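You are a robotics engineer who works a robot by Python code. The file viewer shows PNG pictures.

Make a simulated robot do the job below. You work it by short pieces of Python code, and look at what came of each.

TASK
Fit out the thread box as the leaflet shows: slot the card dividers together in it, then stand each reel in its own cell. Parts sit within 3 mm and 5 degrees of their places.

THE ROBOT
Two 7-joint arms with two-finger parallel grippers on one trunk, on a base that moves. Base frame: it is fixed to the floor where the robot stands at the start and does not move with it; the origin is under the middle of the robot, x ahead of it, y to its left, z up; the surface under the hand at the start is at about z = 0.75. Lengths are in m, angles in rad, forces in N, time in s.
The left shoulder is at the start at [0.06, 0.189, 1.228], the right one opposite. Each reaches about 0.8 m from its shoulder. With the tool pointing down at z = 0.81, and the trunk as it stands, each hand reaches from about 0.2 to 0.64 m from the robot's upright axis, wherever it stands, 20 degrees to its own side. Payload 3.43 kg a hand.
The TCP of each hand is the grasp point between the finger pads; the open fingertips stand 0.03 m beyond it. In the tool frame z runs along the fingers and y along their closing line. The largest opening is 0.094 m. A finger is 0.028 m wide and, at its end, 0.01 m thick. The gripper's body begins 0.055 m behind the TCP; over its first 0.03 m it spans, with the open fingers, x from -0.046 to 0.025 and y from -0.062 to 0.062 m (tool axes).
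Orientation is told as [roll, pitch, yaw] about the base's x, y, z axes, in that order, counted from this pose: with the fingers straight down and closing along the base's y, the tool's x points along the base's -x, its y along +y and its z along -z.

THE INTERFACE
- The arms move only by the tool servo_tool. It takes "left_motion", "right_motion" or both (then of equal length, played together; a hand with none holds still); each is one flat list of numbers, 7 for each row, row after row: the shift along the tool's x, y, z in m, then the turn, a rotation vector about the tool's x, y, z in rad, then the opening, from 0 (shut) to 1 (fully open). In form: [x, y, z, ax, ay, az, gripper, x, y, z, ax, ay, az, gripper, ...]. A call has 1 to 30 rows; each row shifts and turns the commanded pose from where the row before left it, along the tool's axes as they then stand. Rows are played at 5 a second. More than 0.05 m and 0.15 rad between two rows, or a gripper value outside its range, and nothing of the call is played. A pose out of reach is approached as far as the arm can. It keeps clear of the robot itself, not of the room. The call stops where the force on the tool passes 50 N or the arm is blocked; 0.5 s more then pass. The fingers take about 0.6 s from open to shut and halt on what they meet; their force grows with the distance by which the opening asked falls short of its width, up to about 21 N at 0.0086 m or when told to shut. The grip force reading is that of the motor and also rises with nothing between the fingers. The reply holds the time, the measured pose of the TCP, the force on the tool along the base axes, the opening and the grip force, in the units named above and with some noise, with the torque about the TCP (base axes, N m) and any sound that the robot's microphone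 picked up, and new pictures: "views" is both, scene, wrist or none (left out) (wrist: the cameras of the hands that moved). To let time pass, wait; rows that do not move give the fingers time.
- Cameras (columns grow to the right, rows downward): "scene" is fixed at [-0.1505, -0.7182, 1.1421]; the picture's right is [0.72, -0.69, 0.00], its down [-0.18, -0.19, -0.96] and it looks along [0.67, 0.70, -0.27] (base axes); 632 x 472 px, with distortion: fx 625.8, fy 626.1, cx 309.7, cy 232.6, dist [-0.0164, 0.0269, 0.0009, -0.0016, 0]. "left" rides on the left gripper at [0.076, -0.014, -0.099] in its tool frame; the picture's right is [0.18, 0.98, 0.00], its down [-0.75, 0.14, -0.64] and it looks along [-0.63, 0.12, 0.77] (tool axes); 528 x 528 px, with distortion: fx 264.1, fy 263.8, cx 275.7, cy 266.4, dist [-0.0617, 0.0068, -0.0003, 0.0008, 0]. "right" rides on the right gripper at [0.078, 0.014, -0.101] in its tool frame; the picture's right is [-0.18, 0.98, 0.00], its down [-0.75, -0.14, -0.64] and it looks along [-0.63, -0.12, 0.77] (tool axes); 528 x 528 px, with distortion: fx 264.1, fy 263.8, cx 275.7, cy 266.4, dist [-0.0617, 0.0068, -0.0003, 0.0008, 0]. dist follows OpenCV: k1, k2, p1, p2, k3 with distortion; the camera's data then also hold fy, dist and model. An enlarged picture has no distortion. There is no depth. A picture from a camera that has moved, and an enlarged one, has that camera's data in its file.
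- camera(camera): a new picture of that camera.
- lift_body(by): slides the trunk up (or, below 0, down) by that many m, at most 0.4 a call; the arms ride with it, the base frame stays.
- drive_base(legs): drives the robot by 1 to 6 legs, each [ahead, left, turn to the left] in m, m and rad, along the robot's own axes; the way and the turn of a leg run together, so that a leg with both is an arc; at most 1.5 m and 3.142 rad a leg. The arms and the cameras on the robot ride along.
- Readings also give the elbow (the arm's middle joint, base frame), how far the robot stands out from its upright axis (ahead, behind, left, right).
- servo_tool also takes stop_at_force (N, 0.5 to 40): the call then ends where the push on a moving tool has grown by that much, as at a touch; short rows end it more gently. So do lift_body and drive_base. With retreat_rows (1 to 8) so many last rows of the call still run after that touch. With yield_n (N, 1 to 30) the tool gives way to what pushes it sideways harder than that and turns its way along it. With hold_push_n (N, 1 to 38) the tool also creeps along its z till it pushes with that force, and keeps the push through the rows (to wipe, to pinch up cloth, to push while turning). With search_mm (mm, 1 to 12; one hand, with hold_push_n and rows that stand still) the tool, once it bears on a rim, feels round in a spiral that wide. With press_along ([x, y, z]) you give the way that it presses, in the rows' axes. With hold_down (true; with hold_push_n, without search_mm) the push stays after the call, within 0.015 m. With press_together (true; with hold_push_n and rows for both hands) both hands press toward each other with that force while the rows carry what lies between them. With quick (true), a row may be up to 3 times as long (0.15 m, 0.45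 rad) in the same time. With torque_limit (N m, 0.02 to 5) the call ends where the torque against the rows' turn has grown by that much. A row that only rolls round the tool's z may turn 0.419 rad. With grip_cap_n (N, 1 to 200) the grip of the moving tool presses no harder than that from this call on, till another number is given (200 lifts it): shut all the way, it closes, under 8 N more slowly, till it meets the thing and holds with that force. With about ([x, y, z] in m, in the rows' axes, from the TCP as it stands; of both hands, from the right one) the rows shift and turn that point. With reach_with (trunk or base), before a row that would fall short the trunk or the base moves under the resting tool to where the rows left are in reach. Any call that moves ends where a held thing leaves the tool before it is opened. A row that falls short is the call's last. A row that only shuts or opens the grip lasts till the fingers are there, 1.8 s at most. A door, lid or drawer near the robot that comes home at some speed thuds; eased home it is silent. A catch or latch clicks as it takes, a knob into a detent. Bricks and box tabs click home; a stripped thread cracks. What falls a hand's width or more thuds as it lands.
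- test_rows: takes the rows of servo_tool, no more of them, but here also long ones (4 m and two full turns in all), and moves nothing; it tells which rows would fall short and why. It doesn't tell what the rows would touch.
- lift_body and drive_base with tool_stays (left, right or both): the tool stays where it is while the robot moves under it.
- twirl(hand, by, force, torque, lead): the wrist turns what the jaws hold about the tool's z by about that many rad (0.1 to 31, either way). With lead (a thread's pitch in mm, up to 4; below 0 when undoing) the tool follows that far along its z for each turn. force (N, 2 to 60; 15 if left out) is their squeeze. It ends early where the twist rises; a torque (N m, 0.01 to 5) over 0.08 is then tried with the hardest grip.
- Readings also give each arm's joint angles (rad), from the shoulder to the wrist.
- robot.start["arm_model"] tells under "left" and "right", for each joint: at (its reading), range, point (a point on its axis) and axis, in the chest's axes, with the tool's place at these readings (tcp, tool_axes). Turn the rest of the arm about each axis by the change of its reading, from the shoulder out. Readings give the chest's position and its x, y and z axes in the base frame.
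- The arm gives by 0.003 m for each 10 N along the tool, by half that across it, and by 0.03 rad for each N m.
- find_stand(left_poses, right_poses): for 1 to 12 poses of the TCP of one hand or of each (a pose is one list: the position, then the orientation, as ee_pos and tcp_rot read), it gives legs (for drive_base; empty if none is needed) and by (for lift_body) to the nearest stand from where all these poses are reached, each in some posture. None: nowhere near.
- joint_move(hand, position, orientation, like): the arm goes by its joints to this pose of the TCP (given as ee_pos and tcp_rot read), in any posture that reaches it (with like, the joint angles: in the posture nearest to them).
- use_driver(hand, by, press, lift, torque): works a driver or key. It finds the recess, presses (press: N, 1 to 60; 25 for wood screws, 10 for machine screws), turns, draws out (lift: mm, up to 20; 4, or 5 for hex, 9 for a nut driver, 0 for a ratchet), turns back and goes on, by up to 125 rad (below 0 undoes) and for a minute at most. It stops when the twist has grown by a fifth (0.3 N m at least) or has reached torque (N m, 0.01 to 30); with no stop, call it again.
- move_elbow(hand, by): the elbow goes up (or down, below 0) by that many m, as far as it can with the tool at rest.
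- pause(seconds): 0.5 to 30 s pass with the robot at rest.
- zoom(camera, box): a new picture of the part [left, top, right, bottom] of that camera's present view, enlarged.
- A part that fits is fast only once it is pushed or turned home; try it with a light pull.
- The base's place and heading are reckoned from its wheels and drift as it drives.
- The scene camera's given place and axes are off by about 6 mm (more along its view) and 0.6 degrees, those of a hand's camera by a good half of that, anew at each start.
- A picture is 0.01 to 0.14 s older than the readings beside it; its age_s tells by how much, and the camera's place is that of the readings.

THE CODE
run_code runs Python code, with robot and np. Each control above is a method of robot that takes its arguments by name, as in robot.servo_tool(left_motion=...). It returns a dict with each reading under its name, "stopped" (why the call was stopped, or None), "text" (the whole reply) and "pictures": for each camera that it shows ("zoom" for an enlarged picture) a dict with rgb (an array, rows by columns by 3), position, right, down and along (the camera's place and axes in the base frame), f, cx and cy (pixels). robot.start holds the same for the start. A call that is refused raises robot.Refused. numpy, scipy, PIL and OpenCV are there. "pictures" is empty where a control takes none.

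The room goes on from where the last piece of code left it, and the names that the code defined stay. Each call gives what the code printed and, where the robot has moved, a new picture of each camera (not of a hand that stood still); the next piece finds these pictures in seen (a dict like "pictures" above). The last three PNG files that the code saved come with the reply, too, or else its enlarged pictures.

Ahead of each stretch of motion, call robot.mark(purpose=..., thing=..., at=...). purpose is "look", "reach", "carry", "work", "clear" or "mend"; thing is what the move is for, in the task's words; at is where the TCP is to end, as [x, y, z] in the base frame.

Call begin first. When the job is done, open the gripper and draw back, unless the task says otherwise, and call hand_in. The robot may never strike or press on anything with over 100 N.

Request:
begin()

```text
The code runs in /workdir/runs/start0.
clock: 0.0
left_ee_pos: [0.4279, 0.1777, 1.0596]
left_tcp_rot: [-0.002, 0.001, 0.001]
left_contact_force: [-0.7, -0.1, 0.0]
left_wrist_torque: [-0.01, 0.0, -0.03]
left_finger_gap: 0.0939
left_gripper_force: 0.0
left_joint angles: [-0.03, 0.37, 0.356, 1.829, 0.0, 0.585, 0.03]
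left_elbow: [0.252, 0.1819, 1.4694]
right_ee_pos: [0.3255, -0.1264, 1.1003]
right_tcp_rot: [-0.002, 0.001, -0.001]
right_contact_force: [0.1, 0.9, -1.1]
right_wrist_torque: [0.01, 0.02, 0.01]
right_finger_gap: 0.0939
right_gripper_force: 0.0
right_joint angles: [-0.23, 0.11, 0.246, 2.253, 0.0, 0.531, 0.232]
right_elbow: [0.1631, -0.1637, 1.5224]
trunk travel left (down, up): [-0.8, 0.19]
robot x, y, heading: [0.0027, -0.001, -0.001]
stands out: [0.475, 0.23, 0.256, 0.267]
chest position: [0.001, 0.0005, 1.2264]
chest axes: [[1.0, 0.0, -0.0013], [0.0, 1.0, -0.0001], [0.0013, 0.0001, 1.0]]
at 0 s; pictures: scene, right, left
```

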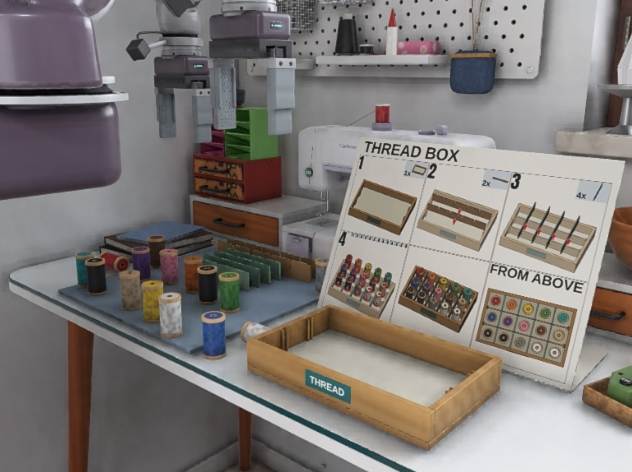

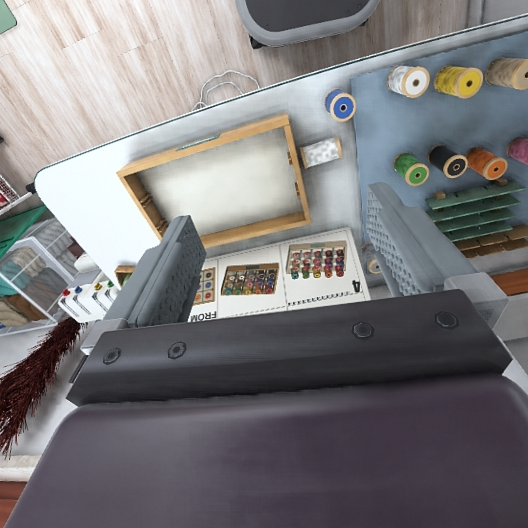

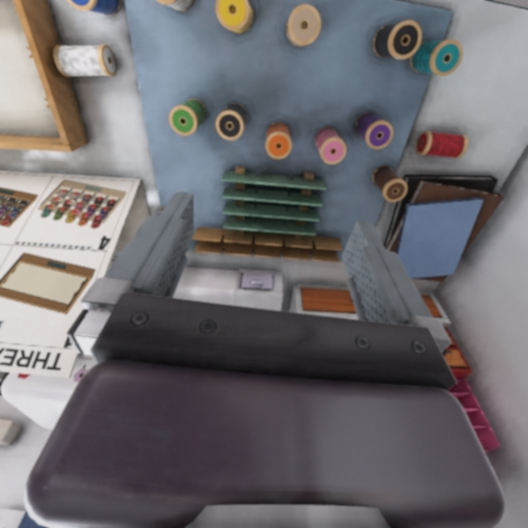

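```python
from PIL import Image
print(robot.start.keys())
for k,v in robot.start['pictures'].items():
    print(k,{a:b for a,b in v.items() if a!='rgb'})
def z(cam,box,name):
    r=robot.zoom(camera=cam,box=box)
    p=r['pictures']['zoom']
    Image.fromarray(p['rgb']).save(name)
    print(name,p['rgb'].shape,{a:b for a,b in p.items() if a!='rgb'})
    return p
a=z('scene',[320,130,630,400],'a.png')
b=z('scene',[470,255,590,375],'b.png')
c=z('scene',[40,200,340,380],'c.png')
```

```text
dict_keys(['stopped', 'text', 'clock', 'left_ee_pos', 'left_tcp_rot', 'left_contact_force', 'left_wrist_torque', 'left_finger_gap', 'left_gripper_force', 'left_joint angles', 'left_elbow', 'right_ee_pos', 'right_tcp_rot', 'right_contact_force', 'right_wrist_torque', 'right_finger_gap', 'right_gripper_force', 'right_joint angles', 'right_elbow', 'trunk travel left (down, up)', 'robot x, y, heading', 'stands out', 'chest position', 'chest axes', 'pictures', 'arm_model'])
scene {'position': array([-0.1505, -0.7182,  1.1421]), 'right': array([ 0.7229, -0.6909,  0.    ]), 'down': array([-0.1835, -0.192 , -0.9641]), 'along': array([ 0.6661,  0.697 , -0.2656]), 'f': 625.8, 'cx': 309.7, 'cy': 232.6, 'fy': 626.1, 'dist': array([-0.0164,  0.0269,  0.0009, -0.0016,  0.    ]), 'model': 'radial', 'age_s': 0.062}
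right {'position': array([ 0.2498, -0.1123,  1.202 ]), 'right': array([1.832e-01, 9.830e-01, 1.000e-04]), 'down': array([ 0.7543, -0.1406,  0.6413]), 'along': array([ 0.6305, -0.1174, -0.7673]), 'f': 264.1, 'cx': 275.7, 'cy': 266.4, 'fy': 263.8, 'dist': array([-0.0617,  0.0068, -0.0003,  0.0008,  0.    ]), 'model': 'radial', 'age_s': 0.042}
left {'position': array([0.3524, 0.1645, 1.1588]), 'right': array([-0.1846,  0.9828, -0.002 ]), 'down': array([0.7539, 0.1429, 0.6412]), 'along': array([ 0.6304,  0.117 , -0.7674]), 'f': 264.1, 'cx': 275.7, 'cy': 266.4, 'fy': 263.8, 'dist': array([-0.0617,  0.0068, -0.0003,  0.0008,  0.    ]), 'model': 'radial', 'age_s': 0.029}
a.png (472, 632, 3) {'position': array([-0.1505, -0.7182,  1.1421]), 'right': array([ 0.7229, -0.6909,  0.    ]), 'down': array([-0.1835, -0.192 , -0.9641]), 'along': array([ 0.6661,  0.697 , -0.2656]), 'f': 1091.3, 'cx': 63.3, 'cy': 179.8, 'age_s': 0.062}
b.png (472, 632, 3) {'position': array([-0.1505, -0.7182,  1.1421]), 'right': array([ 0.7229, -0.6909,  0.    ]), 'down': array([-0.1835, -0.192 , -0.9641]), 'along': array([ 0.6661,  0.697 , -0.2656]), 'f': 2455.9, 'cx': -551.7, 'cy': -87.6, 'age_s': 0.062}
c.png (472, 632, 3) {'position': array([-0.1505, -0.7182,  1.1421]), 'right': array([ 0.7229, -0.6909,  0.    ]), 'down': array([-0.1835, -0.192 , -0.9641]), 'along': array([ 0.6661,  0.697 , -0.2656]), 'f': 1317.9, 'cx': 567.9, 'cy': 115.4, 'age_s': 0.062}
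at 0 s; pictures: a.png, b.png, c.png
```

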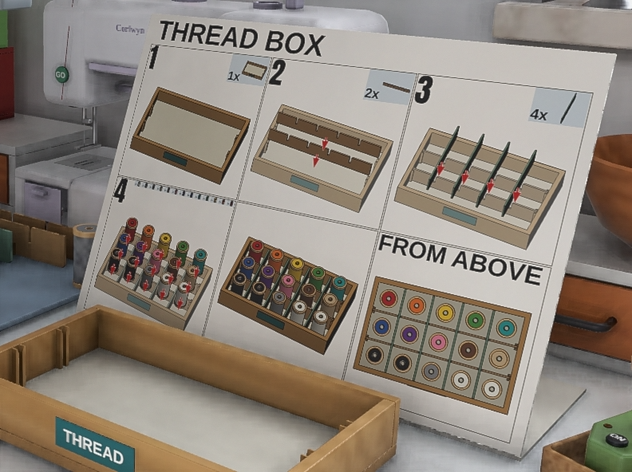

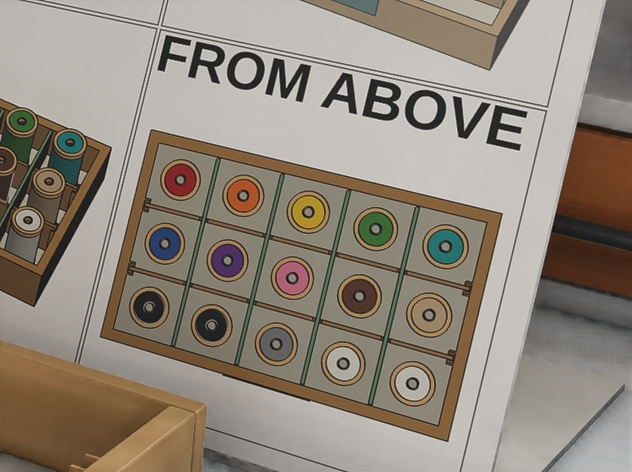

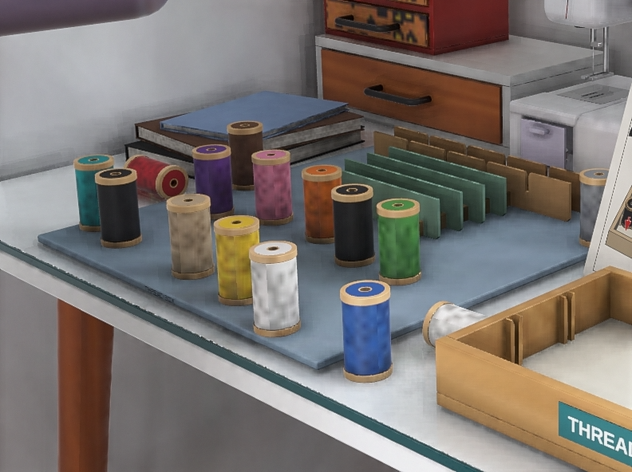

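```python
a=z('scene',[410,160,510,260],'a.png')
b=z('scene',[495,170,610,280],'b.png')
c=z('scene',[320,225,490,340],'c.png')
```

```text
a.png (472, 632, 3) {'position': array([-0.1505, -0.7182,  1.1421]), 'right': array([ 0.7229, -0.6909,  0.    ]), 'down': array([-0.1835, -0.192 , -0.9641]), 'along': array([ 0.6661,  0.697 , -0.2656]), 'f': 2947.9, 'cx': -393.9, 'cy': 343.1, 'age_s': 0.062}
b.png (472, 632, 3) {'position': array([-0.1505, -0.7182,  1.1421]), 'right': array([ 0.7229, -0.6909,  0.    ]), 'down': array([-0.1835, -0.192 , -0.9641]), 'along': array([ 0.6661,  0.697 , -0.2656]), 'f': 2677.5, 'cx': -727.0, 'cy': 269.4, 'age_s': 0.062}
c.png (472, 632, 3) {'position': array([-0.1505, -0.7182,  1.1421]), 'right': array([ 0.7229, -0.6909,  0.    ]), 'down': array([-0.1835, -0.192 , -0.9641]), 'along': array([ 0.6661,  0.697 , -0.2656]), 'f': 2319.4, 'cx': -38.2, 'cy': 51.0, 'age_s': 0.062}
at 0 s; pictures: a.png, b.png, c.png
```

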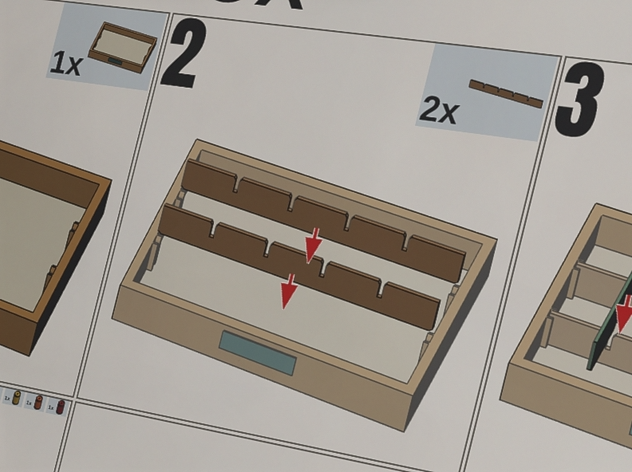

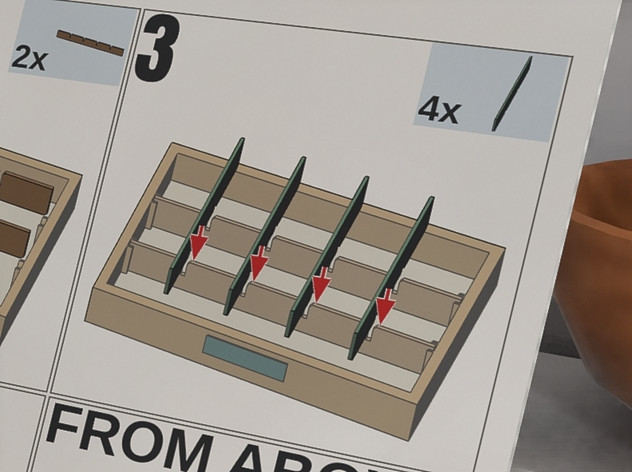

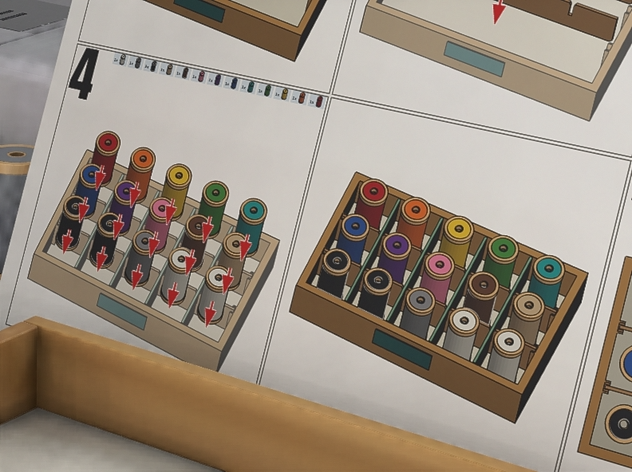

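```python
a=z('scene',[195,225,335,315],'a.png')
b=z('left',[180,150,360,285],'b.png')
c=z('right',[100,90,370,292],'c.png')
```

```text
a.png (472, 632, 3) {'position': array([-0.1505, -0.7182,  1.1421]), 'right': array([ 0.7229, -0.6909,  0.    ]), 'down': array([-0.1835, -0.192 , -0.9641]), 'along': array([ 0.6661,  0.697 , -0.2656]), 'f': 2824.0, 'cx': 517.5, 'cy': 67.4, 'age_s': 0.062}
b.png (528, 528, 3) {'position': array([0.3524, 0.1645, 1.1588]), 'right': array([-0.1846,  0.9828, -0.002 ]), 'down': array([0.7539, 0.1429, 0.6412]), 'along': array([ 0.6304,  0.117 , -0.7674]), 'f': 760.0, 'cx': 281.2, 'cy': 408.1, 'age_s': 0.029}
c.png (528, 528, 3) {'position': array([ 0.2498, -0.1123,  1.202 ]), 'right': array([1.832e-01, 9.830e-01, 1.000e-04]), 'down': array([ 0.7543, -0.1406,  0.6413]), 'along': array([ 0.6305, -0.1174, -0.7673]), 'f': 491.5, 'cx': 346.5, 'cy': 413.2, 'age_s': 0.042}
at 0 s; pictures: a.png, b.png, c.png
```

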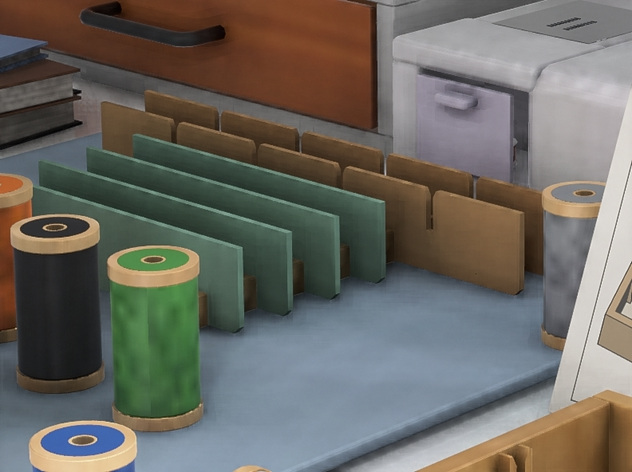

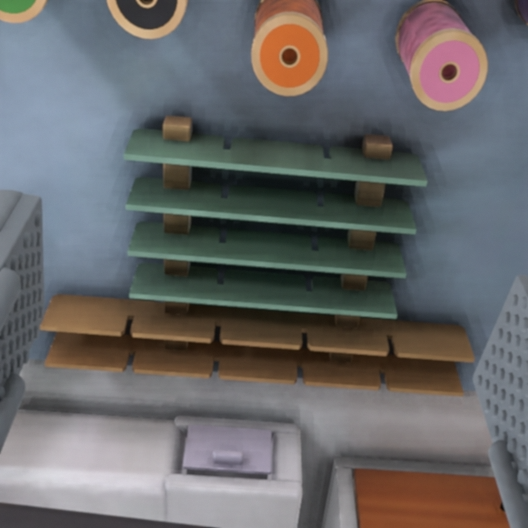

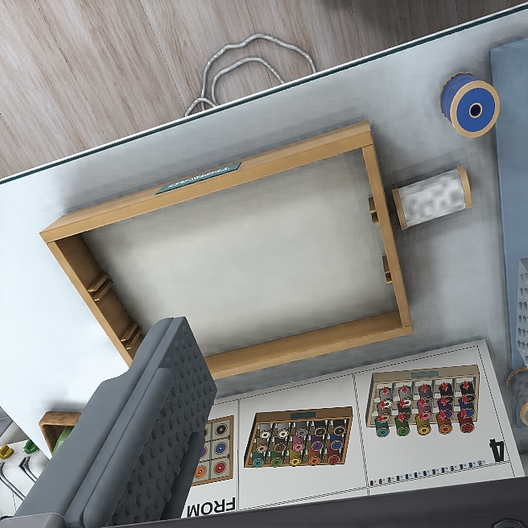

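```python
import cv2, pickle
from scipy.spatial.transform import Rotation as Rot
from scipy.optimize import least_squares
np.set_printoptions(precision=4,suppress=True,linewidth=160)
S0=robot.start['pictures']
def ray(p,uv):
    u,v=uv
    fy=p.get('fy',p['f'])
    if 'dist' in p and p['dist'] is not None:
        K=np.array([[p['f'],0,p['cx']],[0,fy,p['cy']],[0,0,1]])
        x,y=cv2.undistortPointsIter(np.array([[[u,v]]],float),K,np.array(p['dist'],float),None,None,(3,50,1e-10))[0,0]
    else:
        x,y=(u-p['cx'])/p['f'],(v-p['cy'])/fy
    d=p['along']+x*p['right']+y*p['down']
    return np.array(p['position']),d/np.linalg.norm(d)
def proj(p,X):
    X=np.atleast_2d(X)-p['position']
    zc=X@p['along']; x=X@p['right']/zc; y=X@p['down']/zc
    if 'dist' in p and p['dist'] is not None:
        k1,k2,p1,p2,k3=p['dist']; r2=x*x+y*y; rad=1+k1*r2+k2*r2*r2+k3*r2**3
        x,y=x*rad+2*p1*x*y+p2*(r2+2*x*x), y*rad+p1*(r2+2*y*y)+2*p2*x*y
    return np.stack([p['f']*x+p['cx'],p.get('fy',p['f'])*y+p['cy']],1)
def onz(p,uv,zz):
    o,d=ray(p,uv); return o+d*(zz-o[2])/d[2]
def tri(*obs):
    A=np.zeros((3,3));b=np.zeros(3)
    rs=[ray(p,uv) for p,uv in obs]
    for o,d in rs:
        M=np.eye(3)-np.outer(d,d);A+=M;b+=M@o
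    X=np.linalg.solve(A,b)
    return X,[float(np.linalg.norm(np.cross(X-o,d))) for o,d in rs]
def z(cam,box,name=None):
    r=robot.zoom(camera=cam,box=[int(x) for x in box])
    p=r['pictures']['zoom']
    if name: Image.fromarray(p['rgb']).save(name)
    return p
Z={}
Z['s_box']=z('scene',[235,285,515,460],'a.png')
Z['r_box']=z('right',[105,85,335,270],'b.png')
Z['l_all']=z('left',[150,0,480,280],'c.png')
print(robot.start['arm_model'])
```

```text
{'left': {'at': [-0.02915, 0.36984, 0.35675, 1.82945, -0.00017, 0.58503, 0.02915], 'range': [[-2.25147, 2.25147], [-0.31416, 2.70526], [-0.45379, 1.65806], [0.03491, 2.56563], [-2.86234, 2.86234], [-2.00713, 0.95993], [-3.00197, 3.00197]], 'point': [[0.0585, 0.1887, -0.0995], [0.0584, 0.1887, 0.0005], [0.1156, 0.187, 0.1486], [0.2468, 0.1831, 0.2444], [0.3236, 0.1809, 0.1915], [0.4253, 0.178, 0.0383], [0.4255, 0.178, -0.0317]], 'axis': [[-0.0013, -0.0001, 1.0], [0.0291, 0.9996, 0.0002], [0.0291, 0.9996, 0.0002], [0.0291, 0.9996, 0.0002], [-0.5533, 0.016, 0.8328], [0.0293, 0.9996, 0.0003], [-0.0017, -0.0002, 1.0]], 'slides': [False, False, False, False, False, False, False], 'tcp': [0.4257, 0.178, -0.1667], 'tool_axes': [[-1.0, 0.0001, -0.0017], [0.0001, 1.0, 0.0002], [0.0017, 0.0002, -1.0]]}, 'right': {'at': [-0.23108, 0.10961, 0.24644, 2.25374, -0.00035, 0.53145, 0.23126], 'range': [[-2.25147, 2.25147], [-0.31416, 2.70526], [-0.45379, 1.65806], [0.03491, 2.56563], [-2.86234, 2.86234], [-2.00713, 0.95993], [-3.00197, 3.00197]], 'point': [[0.0585, -0.189, -0.0995], [0.0584, -0.189, 0.0005], [0.0751, -0.185, 0.1583], [0.1605, -0.1649, 0.2951], [0.2323, -0.148, 0.2382], [0.3233, -0.1266, 0.0798], [0.3234, -0.1266, 0.0098]], 'axis': [[0.0013, 0.0001, -1.0], [-0.229, 0.9734, -0.0002], [-0.229, 0.9734, -0.0002], [-0.229, 0.9734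, -0.0002], [0.4947, 0.1162, -0.8613], [-0.2293, 0.9734, -0.0003], [0.0016, 0.0001, -1.0]], 'slides': [False, False, False, False, False, False, False], 'tcp': [0.3237, -0.1266, -0.1252], 'tool_axes': [[-1.0, -0.0001, -0.0016], [-0.0001, 1.0, 0.0001], [0.0016, 0.0001, -1.0]]}}
at 0 s; pictures: a.png, b.png, c.png
```

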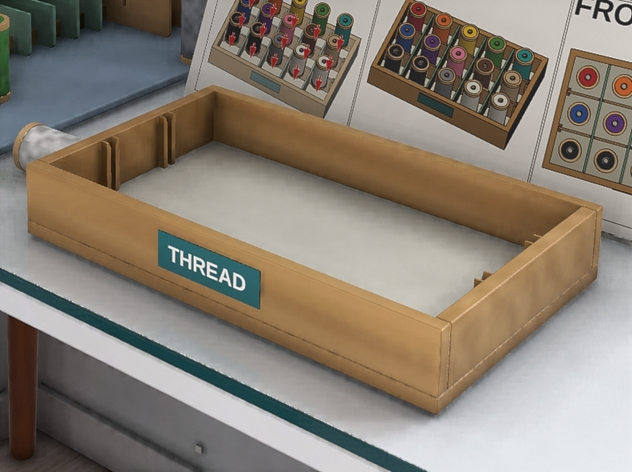

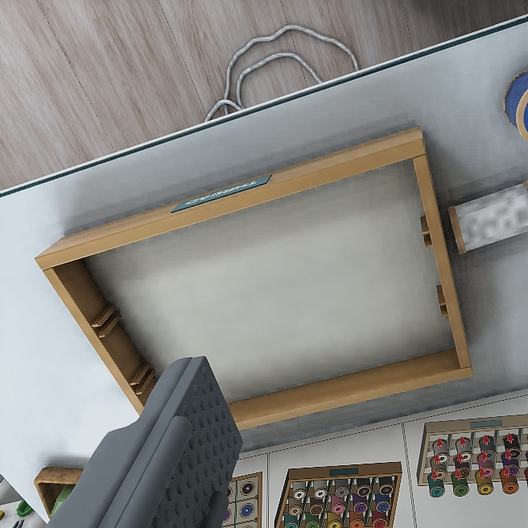

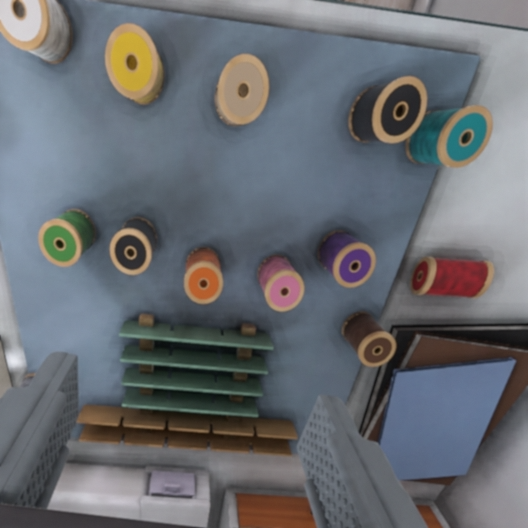

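```python
Z['s_reels']=z('scene',[40,200,340,380])
sp=dict(teal=(93,159),black1=(116,174),purple=(211,149),brown=(244,125),pink=(271,154),tan=(189,199),yellow=(237,221),white1=(273,247),orange=(323,170),black2=(354,189),green=(398,204),blue=(365,289),grey=(598,173))
lp=dict(teal=(466,137),black1=(400,110),purple=(354,265),brown=(377,349),pink=(285,291),tan=(243,90),yellow=(131,62),white1=(19,9),orange=(203,284),black2=(131,252),green=(60,244))
rp=dict(white1=(415,81),yellow=(470,82),blue=(342,106),green=(417,175),black2=(455,167),orange=(496,168),grey=(375,267))
for k in sp:
    o=[(Z['s_reels'],sp[k])]
    if k in lp:o.append((Z['l_all'],lp[k]))
    if k in rp:o.append((S0['right'],rp[k]))
    print(k,*tri(*o))
for n,s,r in [('FL',(26,164),(421,127)),('FR',(441,328),(36,258)),('BL',(213,86),(472,376))]:
    print(n,*tri((Z['s_box'],s),(Z['r_box'],r)))
print(onz(Z['s_box'],(600,205),0.79))
```

```text
teal [0.3111 0.3532 0.8002] [0.005892945879827445, 0.005892945879827376]
black1 [0.3067 0.2995 0.8004] [0.005877793374399262, 0.005877793374399216]
purple [0.4024 0.3109 0.801 ] [0.00691279826284827, 0.00691279826284829]
brown [0.4678 0.3658 0.7998] [0.007143572750849775, 0.00714357275084983]
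pink [0.4325 0.2598 0.8023] [0.007059695721782484, 0.007059695721782485]
tan [0.3165 0.1909 0.804 ] [0.006664819538510741, 0.006664819538510885]
yellow [0.3172 0.1208 0.8081] [0.006708521496017969, 0.00899221435023426, 0.005418113302764987]
white1 [0.3067 0.0525 0.8081] [0.006644329965483172, 0.008788695082451172, 0.003233296238428473]
orange [0.4397 0.1909 0.8063] [0.007942994668807084, 0.00845563475896199, 0.005829505710323234]
black2 [0.4274 0.1275 0.8069] [0.007586375815251994, 0.006908912386095011, 0.004179148422740651]
green [0.4309 0.0714 0.8078] [0.008581217952825805, 0.00766397307817875, 0.0031971761192313925]
blue [ 0.3196 -0.0333  0.7959] [0.002513494973314989, 0.0025134949733150854]
grey [0.6027 0.0224 0.8057] [0.008767138266783492, 0.008767138266783672]
FL [ 0.3183 -0.1076  0.7841] [0.0010578732054119038, 0.0010578732054120177]
FR [ 0.3452 -0.3879  0.7894] [0.003978195394671053, 0.003978195394671062]
BL [ 0.5003 -0.0908  0.781 ] [0.006942229994900392, 0.0069422299949003724]
[ 0.5037 -0.3748  0.79  ]
at 0 s; pictures: 014_zoom.png
```

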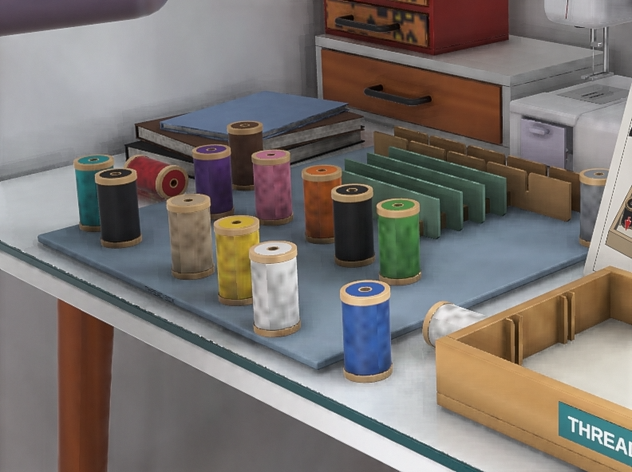

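```python
Z['s_ribL']=z('scene',[245,298,345,373],'a.png')
Z['s_ribR']=z('scene',[415,350,515,425],'b.png')
Z['r_ribL']=z('right',[265,140,345,220],'c.png')
for i in range(3):
    r=robot.camera(camera='left'); p=r['pictures']['left']; print(p['position'],p['along'],p['right'], r.keys())
print(r['text'])
```

```text
[0.3524 0.1645 1.1588] [ 0.6304  0.117  -0.7674] [-0.1846  0.9828 -0.002 ] dict_keys(['stopped', 'text', 'taken', 'pictures'])
[0.3524 0.1645 1.1588] [ 0.6304  0.117  -0.7674] [-0.1846  0.9828 -0.002 ] dict_keys(['stopped', 'text', 'taken', 'pictures'])
[0.3524 0.1645 1.1588] [ 0.6304  0.117  -0.7674] [-0.1846  0.9828 -0.002 ] dict_keys(['stopped', 'text', 'taken', 'pictures'])
taken
at 0 s; pictures: a.png, b.png, c.png
```

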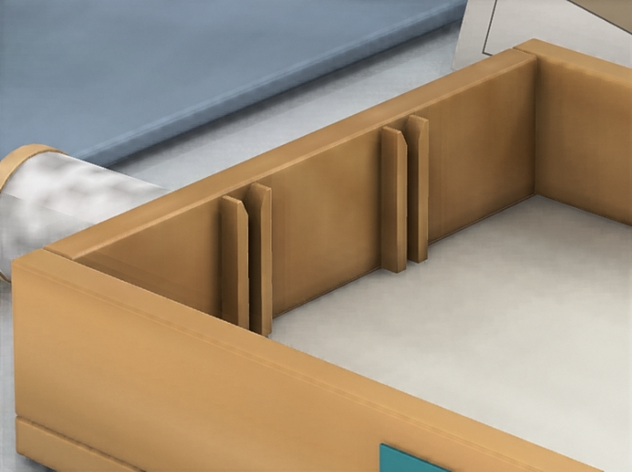

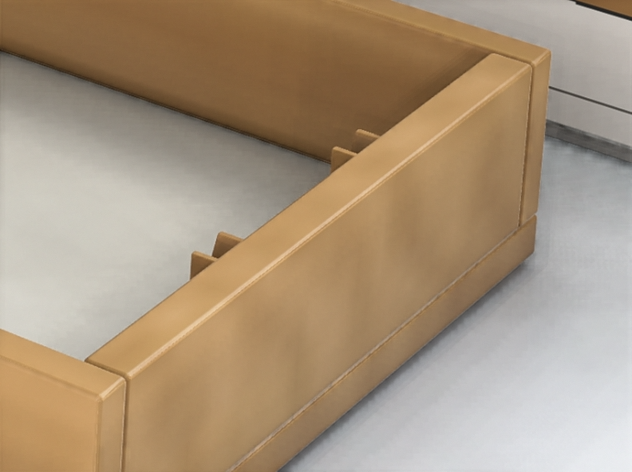

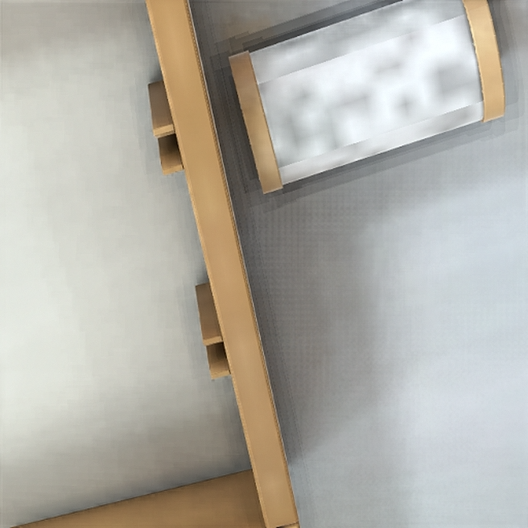

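```python
R0=S0['right'];L0=S0['left'];C0=S0['scene']
print('table front edge',[onz(R0,uv,0.75) for uv in [(100,150),(300,70),(500,22)]])
print('base front',[onz(R0,uv,zz) for uv in [(300,40),(260,45),(360,20)] for zz in (0.15,0.3)])
print('left table edge',[onz(L0,uv,0.75) for uv in [(527,50),(490,180),(460,280)]])
print('scene table',[onz(C0,uv,0.75) for uv in [(10,275),(100,250),(300,420)]])
print('leg',onz(C0,(78,325),0.72), onz(C0,(245,468),0.0))
a=z('scene',[0,0,320,240],'a.png'); b=z('left',[300,150,528,450],'b.png'); c=z('left',[0,150,300,450],'c.png')
```

```text
table front edge [array([ 0.3165, -0.425 ,  0.75  ]), array([ 0.2737, -0.0822,  0.75  ]), array([0.2604, 0.1876, 0.75  ])]
base front [array([ 0.2265, -0.0317,  0.15  ]), array([ 0.2298, -0.0432,  0.3   ]), array([ 0.2162, -0.1565,  0.15  ]), array([ 0.221 , -0.1502,  0.3   ]), array([0.2082, 0.1534, 0.15  ]), array([0.2141, 0.1155, 0.3   ])]
left table edge [array([0.279 , 0.4724, 0.75  ]), array([0.4413, 0.5377, 0.75  ]), array([0.6517, 0.6266, 0.75  ])]
scene table [array([0.2141, 0.485 , 0.75  ]), array([0.4113, 0.5201, 0.75  ]), array([ 0.274 , -0.2583,  0.75  ])]
leg [0.234  0.2386 0.72  ] [0.7992 0.5472 0.    ]
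at 0 s; pictures: a.png, b.png, c.png
```

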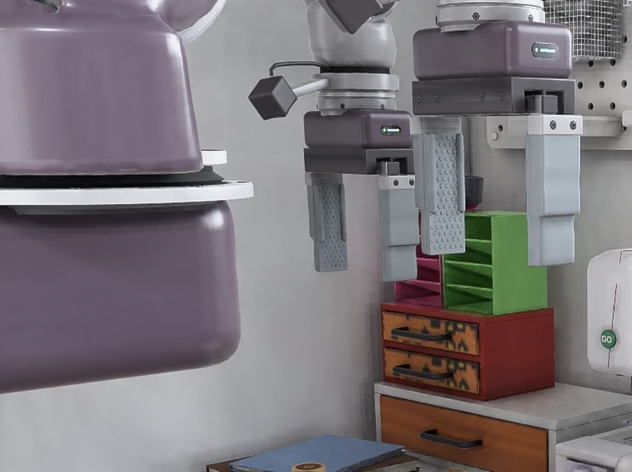

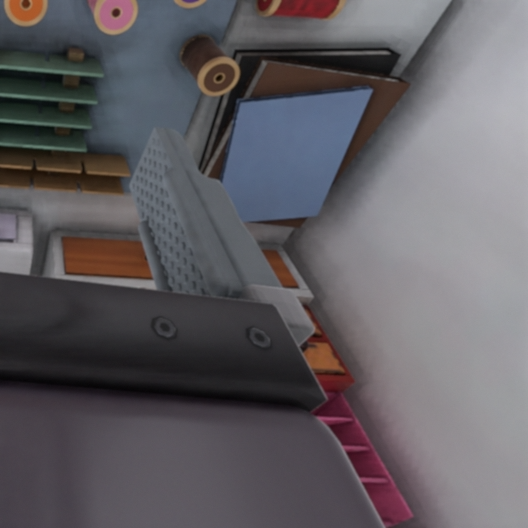

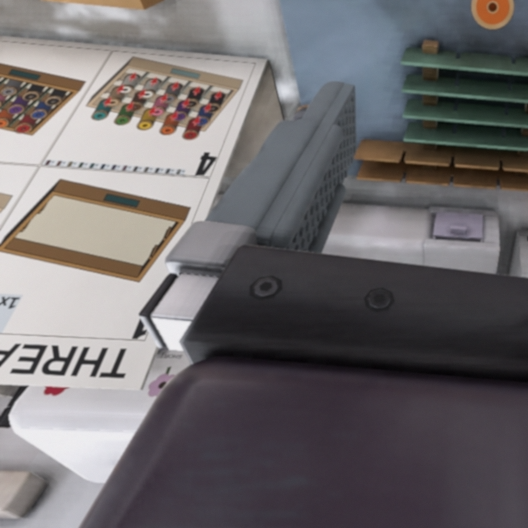

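```python
import time
def mosaic(cam,box,k=5.0):
    """undistorted mosaic of the raw-picture box, k times enlarged"""
    base=robot.camera(camera=cam)['pictures'][cam]
    H,W=base['rgb'].shape[:2]
    tw,th=W/k,H/k
    l,t,r,b=box
    nx=max(1,int(np.ceil((r-l-tw)/(tw*0.85)))+1); ny=max(1,int(np.ceil((b-t-th)/(th*0.85)))+1)
    xs=np.linspace(l,max(l,r-tw),nx); ys=np.linspace(t,max(t,b-th),ny)
    tiles=[]
    for y in ys:
        for x in xs:
            x0=int(min(max(0,x),W-tw)); y0=int(min(max(0,y),H-th))
            tiles.append(z(cam,[x0,y0,x0+int(tw),y0+int(th)]))
    f=base['f']*k
    ext=np.array([[(-p['cx'])/p['f'],(-p['cy'])/p['f'],(W-1-p['cx'])/p['f'],(H-1-p['cy'])/p['f']] for p in tiles])
    x0,y0=ext[:,:2].min(0);x1,y1=ext[:,2:].max(0)
    Wm,Hm=int((x1-x0)*f),int((y1-y0)*f); cx,cy=-x0*f,-y0*f
    acc=np.zeros((Hm,Wm,3),np.float32);w=np.zeros((Hm,Wm),np.float32)
    wy=np.minimum(np.arange(H),np.arange(H)[::-1]);wx=np.minimum(np.arange(W),np.arange(W)[::-1])
    wt=np.clip(np.minimum(wy[:,None],wx[None,:])-1,0,30).astype(np.float32)
    for p in tiles:
        s=f/p['f'];M=np.array([[s,0,cx-s*p['cx']],[0,s,cy-s*p['cy']]])
        ww=cv2.warpAffine(wt,M,(Wm,Hm))
        acc+=cv2.warpAffine(p['rgb'].astype(np.float32),M,(Wm,Hm),flags=cv2.INTER_CUBIC)*ww[...,None];w+=ww
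    img=np.clip(acc/np.maximum(w,1e-6)[...,None],0,255).astype(np.uint8)
    q={a:np.array(tiles[0][a]) for a in ('position','right','down','along')}
    q.update(rgb=img,f=f,cx=cx,cy=cy,cam=cam)
    return q
def save(p,name,box=None,s=1.0):
    im=p['rgb'] if isinstance(p,dict) else p
    if box is not None: im=im[max(0,box[1]):box[3],max(0,box[0]):box[2]]
    if s!=1: im=cv2.resize(im,None,fx=s,fy=s,interpolation=cv2.INTER_AREA if s<1 else cv2.INTER_CUBIC)
    Image.fromarray(im).save(name)
M={}
t=time.time()
M['s0']=mosaic('scene',[50,130,632,460],5);print(time.time()-t,M['s0']['rgb'].shape)
save(M['s0'],'a.png',s=0.5)
```

```text
23.886154413223267 (1651, 2912, 3)
at 0 s; pictures: a.png
```

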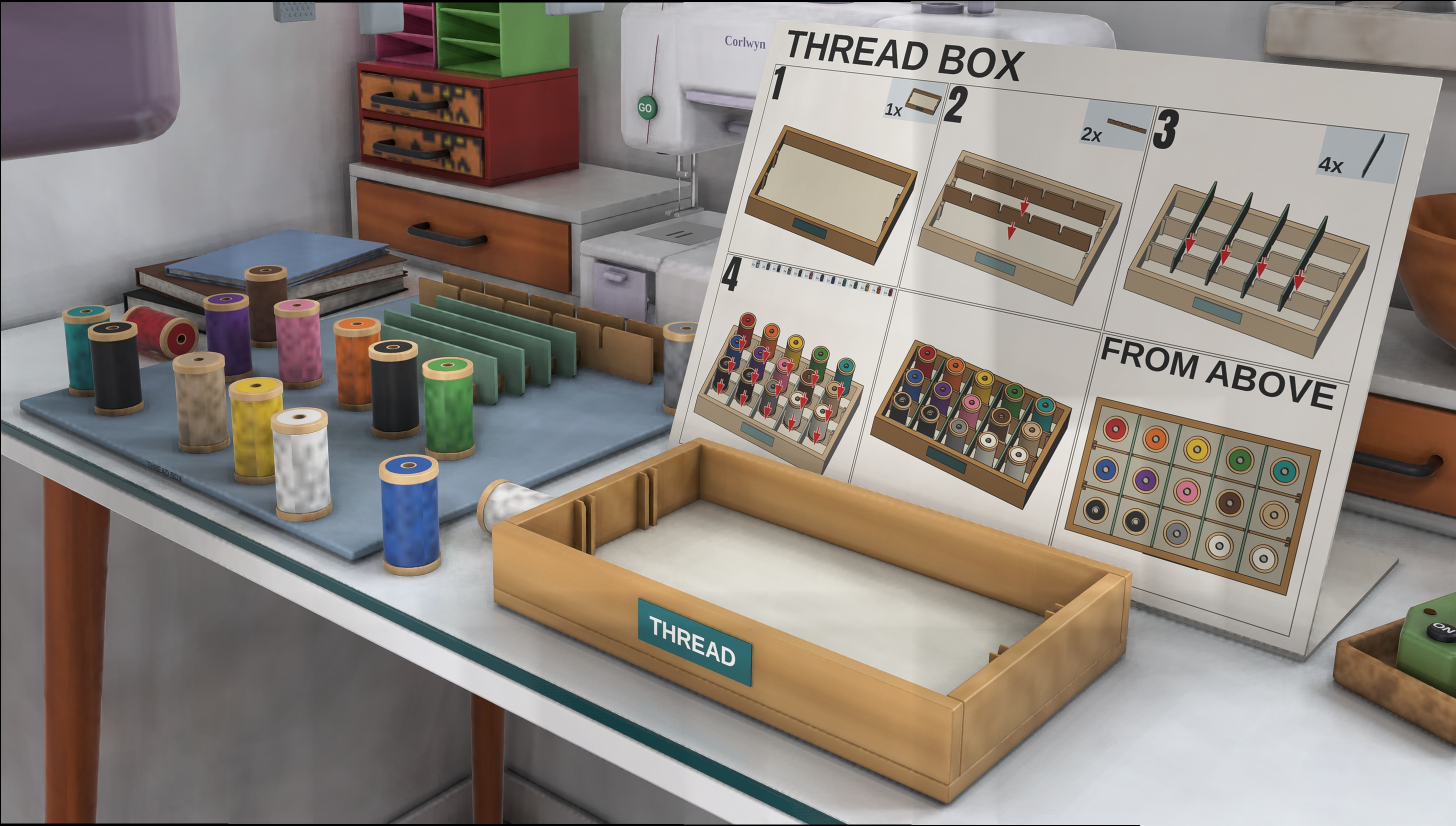

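```python
M['r0']=mosaic('right',[60,30,528,330],4)
M['l0']=mosaic('left',[0,0,500,380],4)
M['s0h']=mosaic('scene',[110,0,330,150],5)
print(M['r0']['rgb'].shape,M['l0']['rgb'].shape)
save(M['r0'],'a.png',s=0.7);save(M['l0'],'b.png',s=0.6);save(M['s0h'],'c.png',s=1)
```

```text
(1330, 2065, 3) (1725, 2254, 3)
at 0 s; pictures: a.png, b.png, c.png
```

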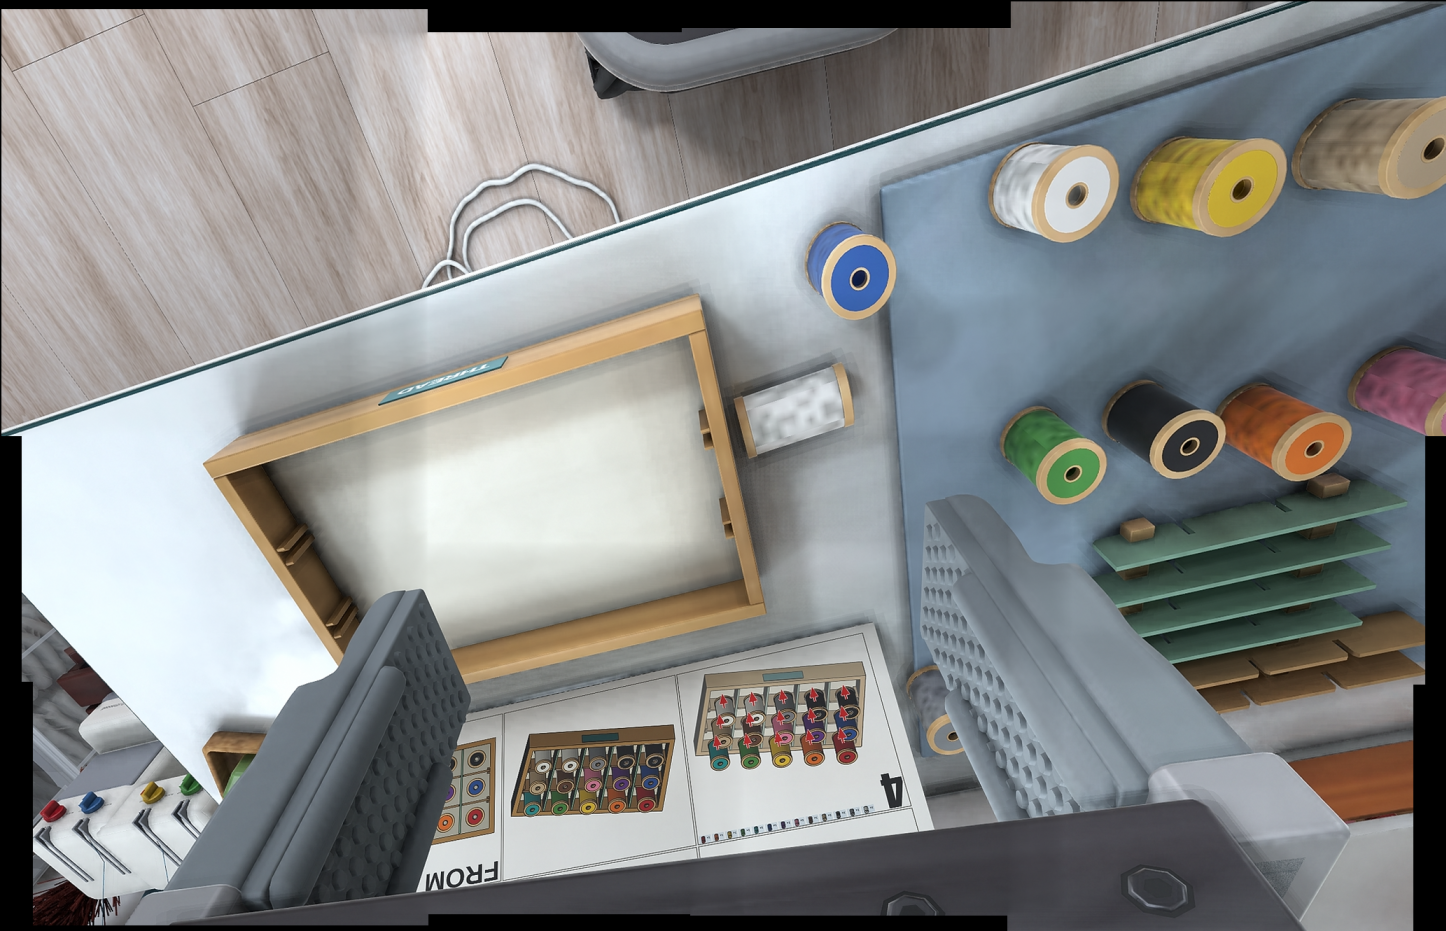

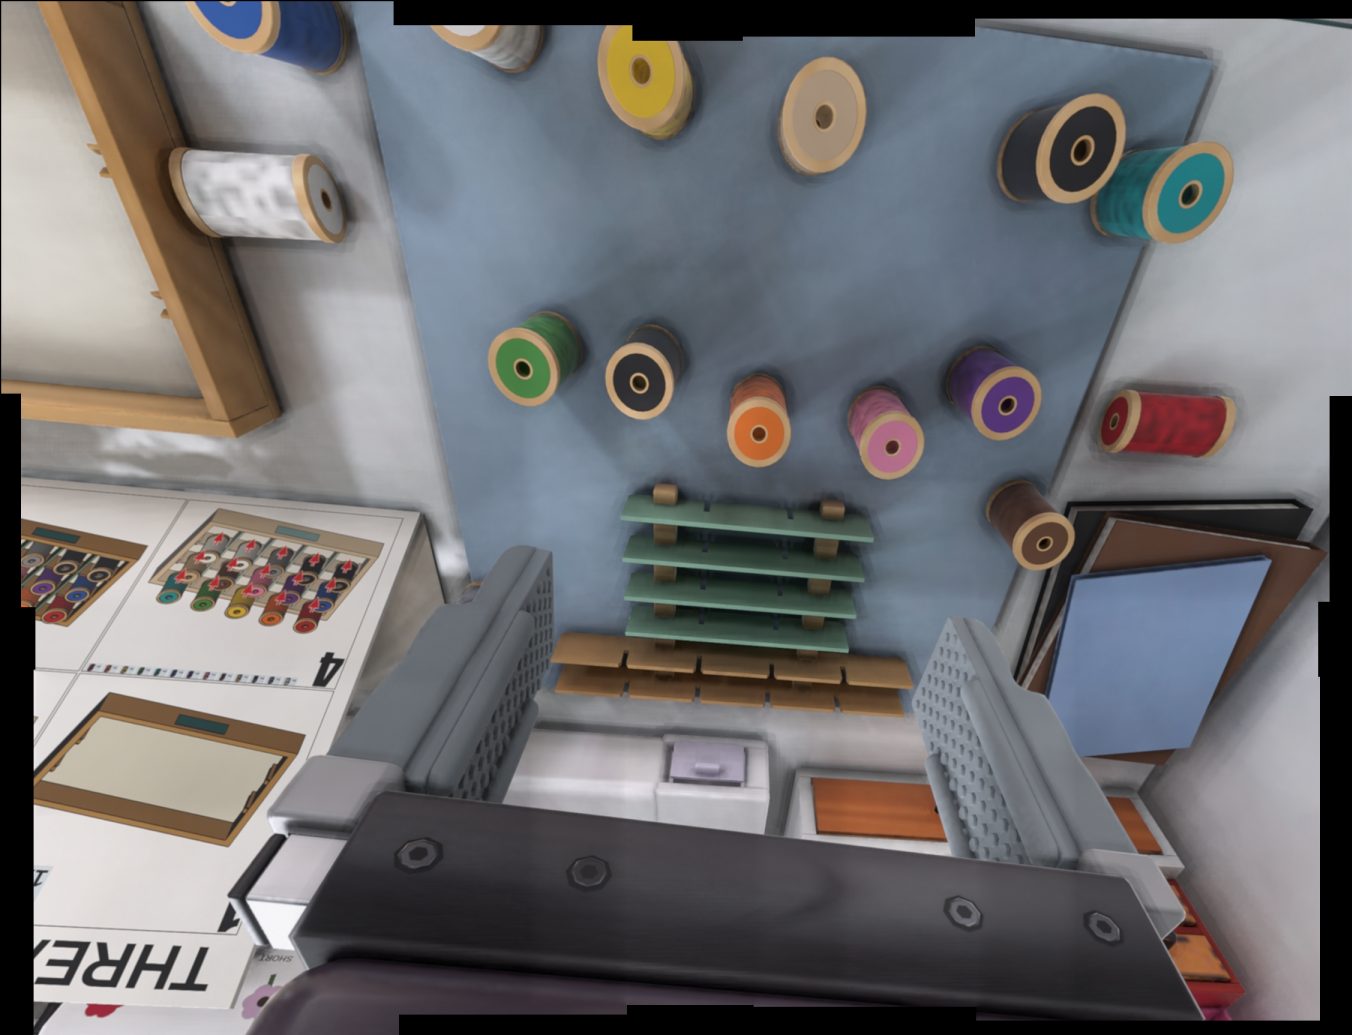

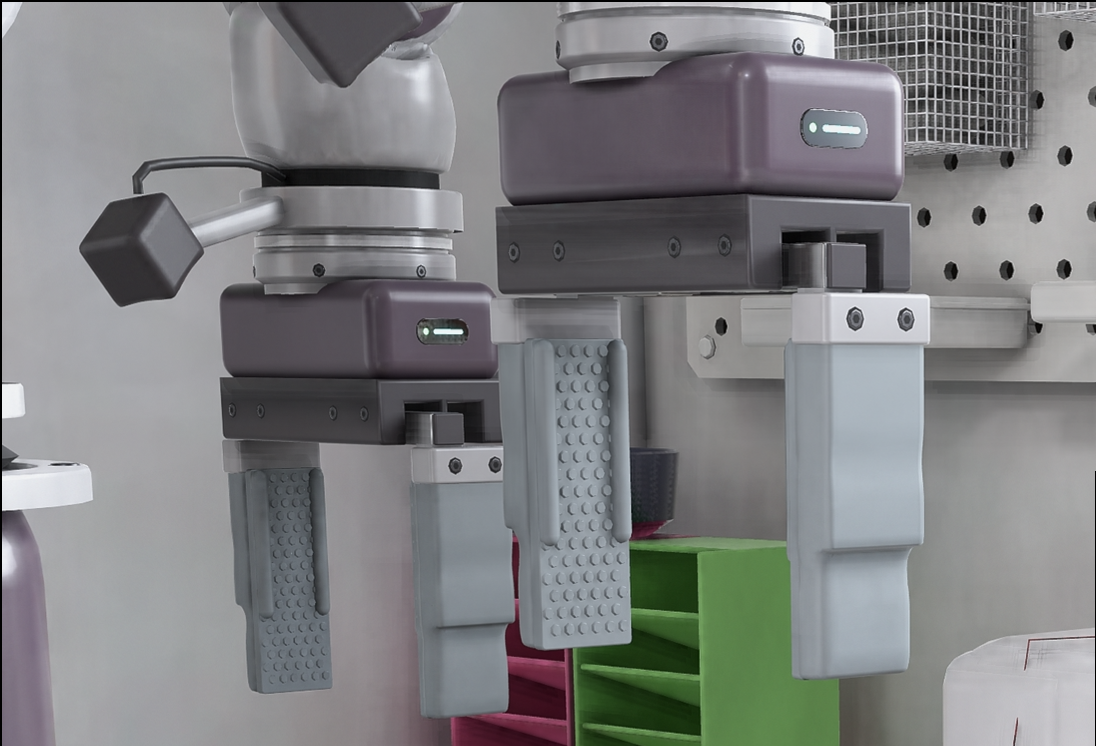

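```python
from scipy.ndimage import map_coordinates, gaussian_filter, gaussian_filter1d
def samp(p,X,sig=0):
    uv=proj(p,X.reshape(-1,3))
    key=('_f',sig)
    if key not in p:
        im=p['rgb'].astype(np.float32)
        p[key]=cv2.GaussianBlur(im,(0,0),sig) if sig else im
    im=p[key]
    out=np.stack([map_coordinates(im[...,c],[uv[:,1],uv[:,0]],order=1,mode='nearest') for c in range(3)],-1)
    return out.reshape(X.shape[:-1]+(3,))
def fit_circle(p,C,r0,dr=0.0016,nrm=(0,0,1),it=3,fixr=False):
    C=np.array(C,float);n=np.array(nrm,float);n/=np.linalg.norm(n)
    e1=np.cross(n,[0,1,0.] if abs(n[1])<0.9 else [0,0,1.]);e1/=np.linalg.norm(e1);e2=np.cross(n,e1)
    th=np.linspace(0,2*np.pi,90,endpoint=False);D=np.outer(np.cos(th),e1)+np.outer(np.sin(th),e2)
    r=r0
    for k in range(it):
        rs=r+np.linspace(-dr,dr,65)
        I=samp(p,C+D[:,None,:]*rs[None,:,None],0.8)
        g=np.linalg.norm(gaussian_filter1d(I,2.5,axis=1,order=1),axis=2)
        j=g[:,3:-3].argmax(1)+3; rr=rs[j]
        f=lambda x:(rr-(r0 if fixr else x[2])-x[0]*np.cos(th)-x[1]*np.sin(th))
        s=least_squares(f,[0,0,r],loss='cauchy',f_scale=0.0002)
        C=C+s.x[0]*e1+s.x[1]*e2; r=r0 if fixr else s.x[2]
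        dr=max(dr*0.7,0.0009)
    return C,r,float(np.median(np.abs(s.fun)))
picks={'s0':(0.5,dict(teal=(86,310),black1=(113,327),purple=(226,299),brown=(266,270),pink=(297,304),tan=(199,358),yellow=(256,383),white1=(301,415),orange=(357,323),black2=(393,347),green=(448,364),blue=(408,464),grey=(686,327))),
'r0':(0.7,dict(white1=(1077,194),yellow=(1242,189),blue=(859,278),green=(1073,473),black2=(1189,446),orange=(1313,448),grey=(952,735))),
'l0':(0.6,dict(teal=(1190,193),black1=(1082,149),purple=(1007,404),brown=(1044,543),pink=(891,447),tan=(824,116),yellow=(641,70),orange=(759,433),black2=(639,382),green=(522,367)))}
OBS=[]  # (picture key, point name, uv, sigma px)
for key,(s,d) in picks.items():
    for n,uv in d.items():
        uv=np.array(uv)/s
        C=onz(M[key],uv,0.806)
        C2,r,e=fit_circle(M[key],C,0.0125,dr=0.002)
        u2=proj(M[key],C2)[0]
        print(key,n,C2,round(r,4),round(e*1000,2),(u2-uv).round(1))
```

```text
s0 teal [0.3002 0.3414 0.806 ] 0.0127 0.2 [-0.2  2. ]
s0 black1 [0.2965 0.2916 0.806 ] 0.0127 0.16 [-1.6  1. ]
s0 purple [0.3883 0.2993 0.806 ] 0.0127 0.17 [-0.7 -0.4]
s0 brown [0.4502 0.3481 0.806 ] 0.0126 0.2 [-1. -0.]
s0 pink [0.418  0.2513 0.806 ] 0.0145 0.36 [-3.4  0.8]
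s0 tan [0.3077 0.1906 0.806 ] 0.0145 0.36 [-2.4  0.2]
s0 yellow [0.3093 0.1199 0.806 ] 0.0142 0.36 [-1.   2.5]
s0 white1 [0.3009 0.0531 0.806 ] 0.0141 0.23 [0. 1.]
s0 orange [0.425  0.1817 0.806 ] 0.0128 0.14 [-0.6  0.9]
s0 black2 [0.4137 0.1214 0.806 ] 0.0127 0.14 [-0.3 -0.4]
s0 green [0.4184 0.0668 0.806 ] 0.0128 0.14 [-1.4  1.3]
s0 blue [ 0.3034 -0.0525  0.806 ] 0.0124 0.12 [0.7 1.9]
s0 grey [0.5849 0.0146 0.806 ] 0.0126 0.21 [-0.4  1.9]
r0 white1 [0.3082 0.0581 0.806 ] 0.0134 0.03 [-0.7  2. ]
r0 yellow [0.319 0.128 0.806] 0.0135 0.05 [0.  0.1]
r0 blue [ 0.3225 -0.0349  0.806 ] 0.0131 0.03 [0.7 0.9]
r0 green [0.4351 0.0764 0.806 ] 0.0135 0.05 [-0.3  0.6]
r0 black2 [0.4313 0.1345 0.806 ] 0.0135 0.05 [0.8 0.4]
r0 orange [0.4446 0.1994 0.806 ] 0.0135 0.06 [1.5 1. ]
r0 grey [0.6134 0.0238 0.806 ] 0.0129 0.32 [0.2 1.8]
l0 teal [0.317  0.3468 0.806 ] 0.013 0.03 [0.4 2.1]
l0 black1 [0.3127 0.2946 0.806 ] 0.013 0.03 [0.6 2. ]
l0 purple [0.4082 0.3064 0.806 ] 0.013 0.03 [0.7 2.1]
l0 brown [0.4732 0.36   0.806 ] 0.013 0.04 [0.8 1. ]
l0 pink [0.4384 0.2554 0.806 ] 0.0131 0.04 [1.9 0.2]
l0 tan [0.3225 0.1879 0.806 ] 0.0131 0.05 [1.5 0.8]
l0 yellow [0.3233 0.1144 0.806 ] 0.0131 0.06 [0.3 1.3]
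l0 orange [0.445  0.1848 0.806 ] 0.0131 0.03 [-0.1  1.5]
l0 black2 [0.4327 0.1215 0.806 ] 0.013 0.03 [0.1 1.7]
l0 green [0.437  0.0648 0.806 ] 0.0131 0.03 [1.6 3. ]
at 0 s; pictures: none, as the robot has not moved
```

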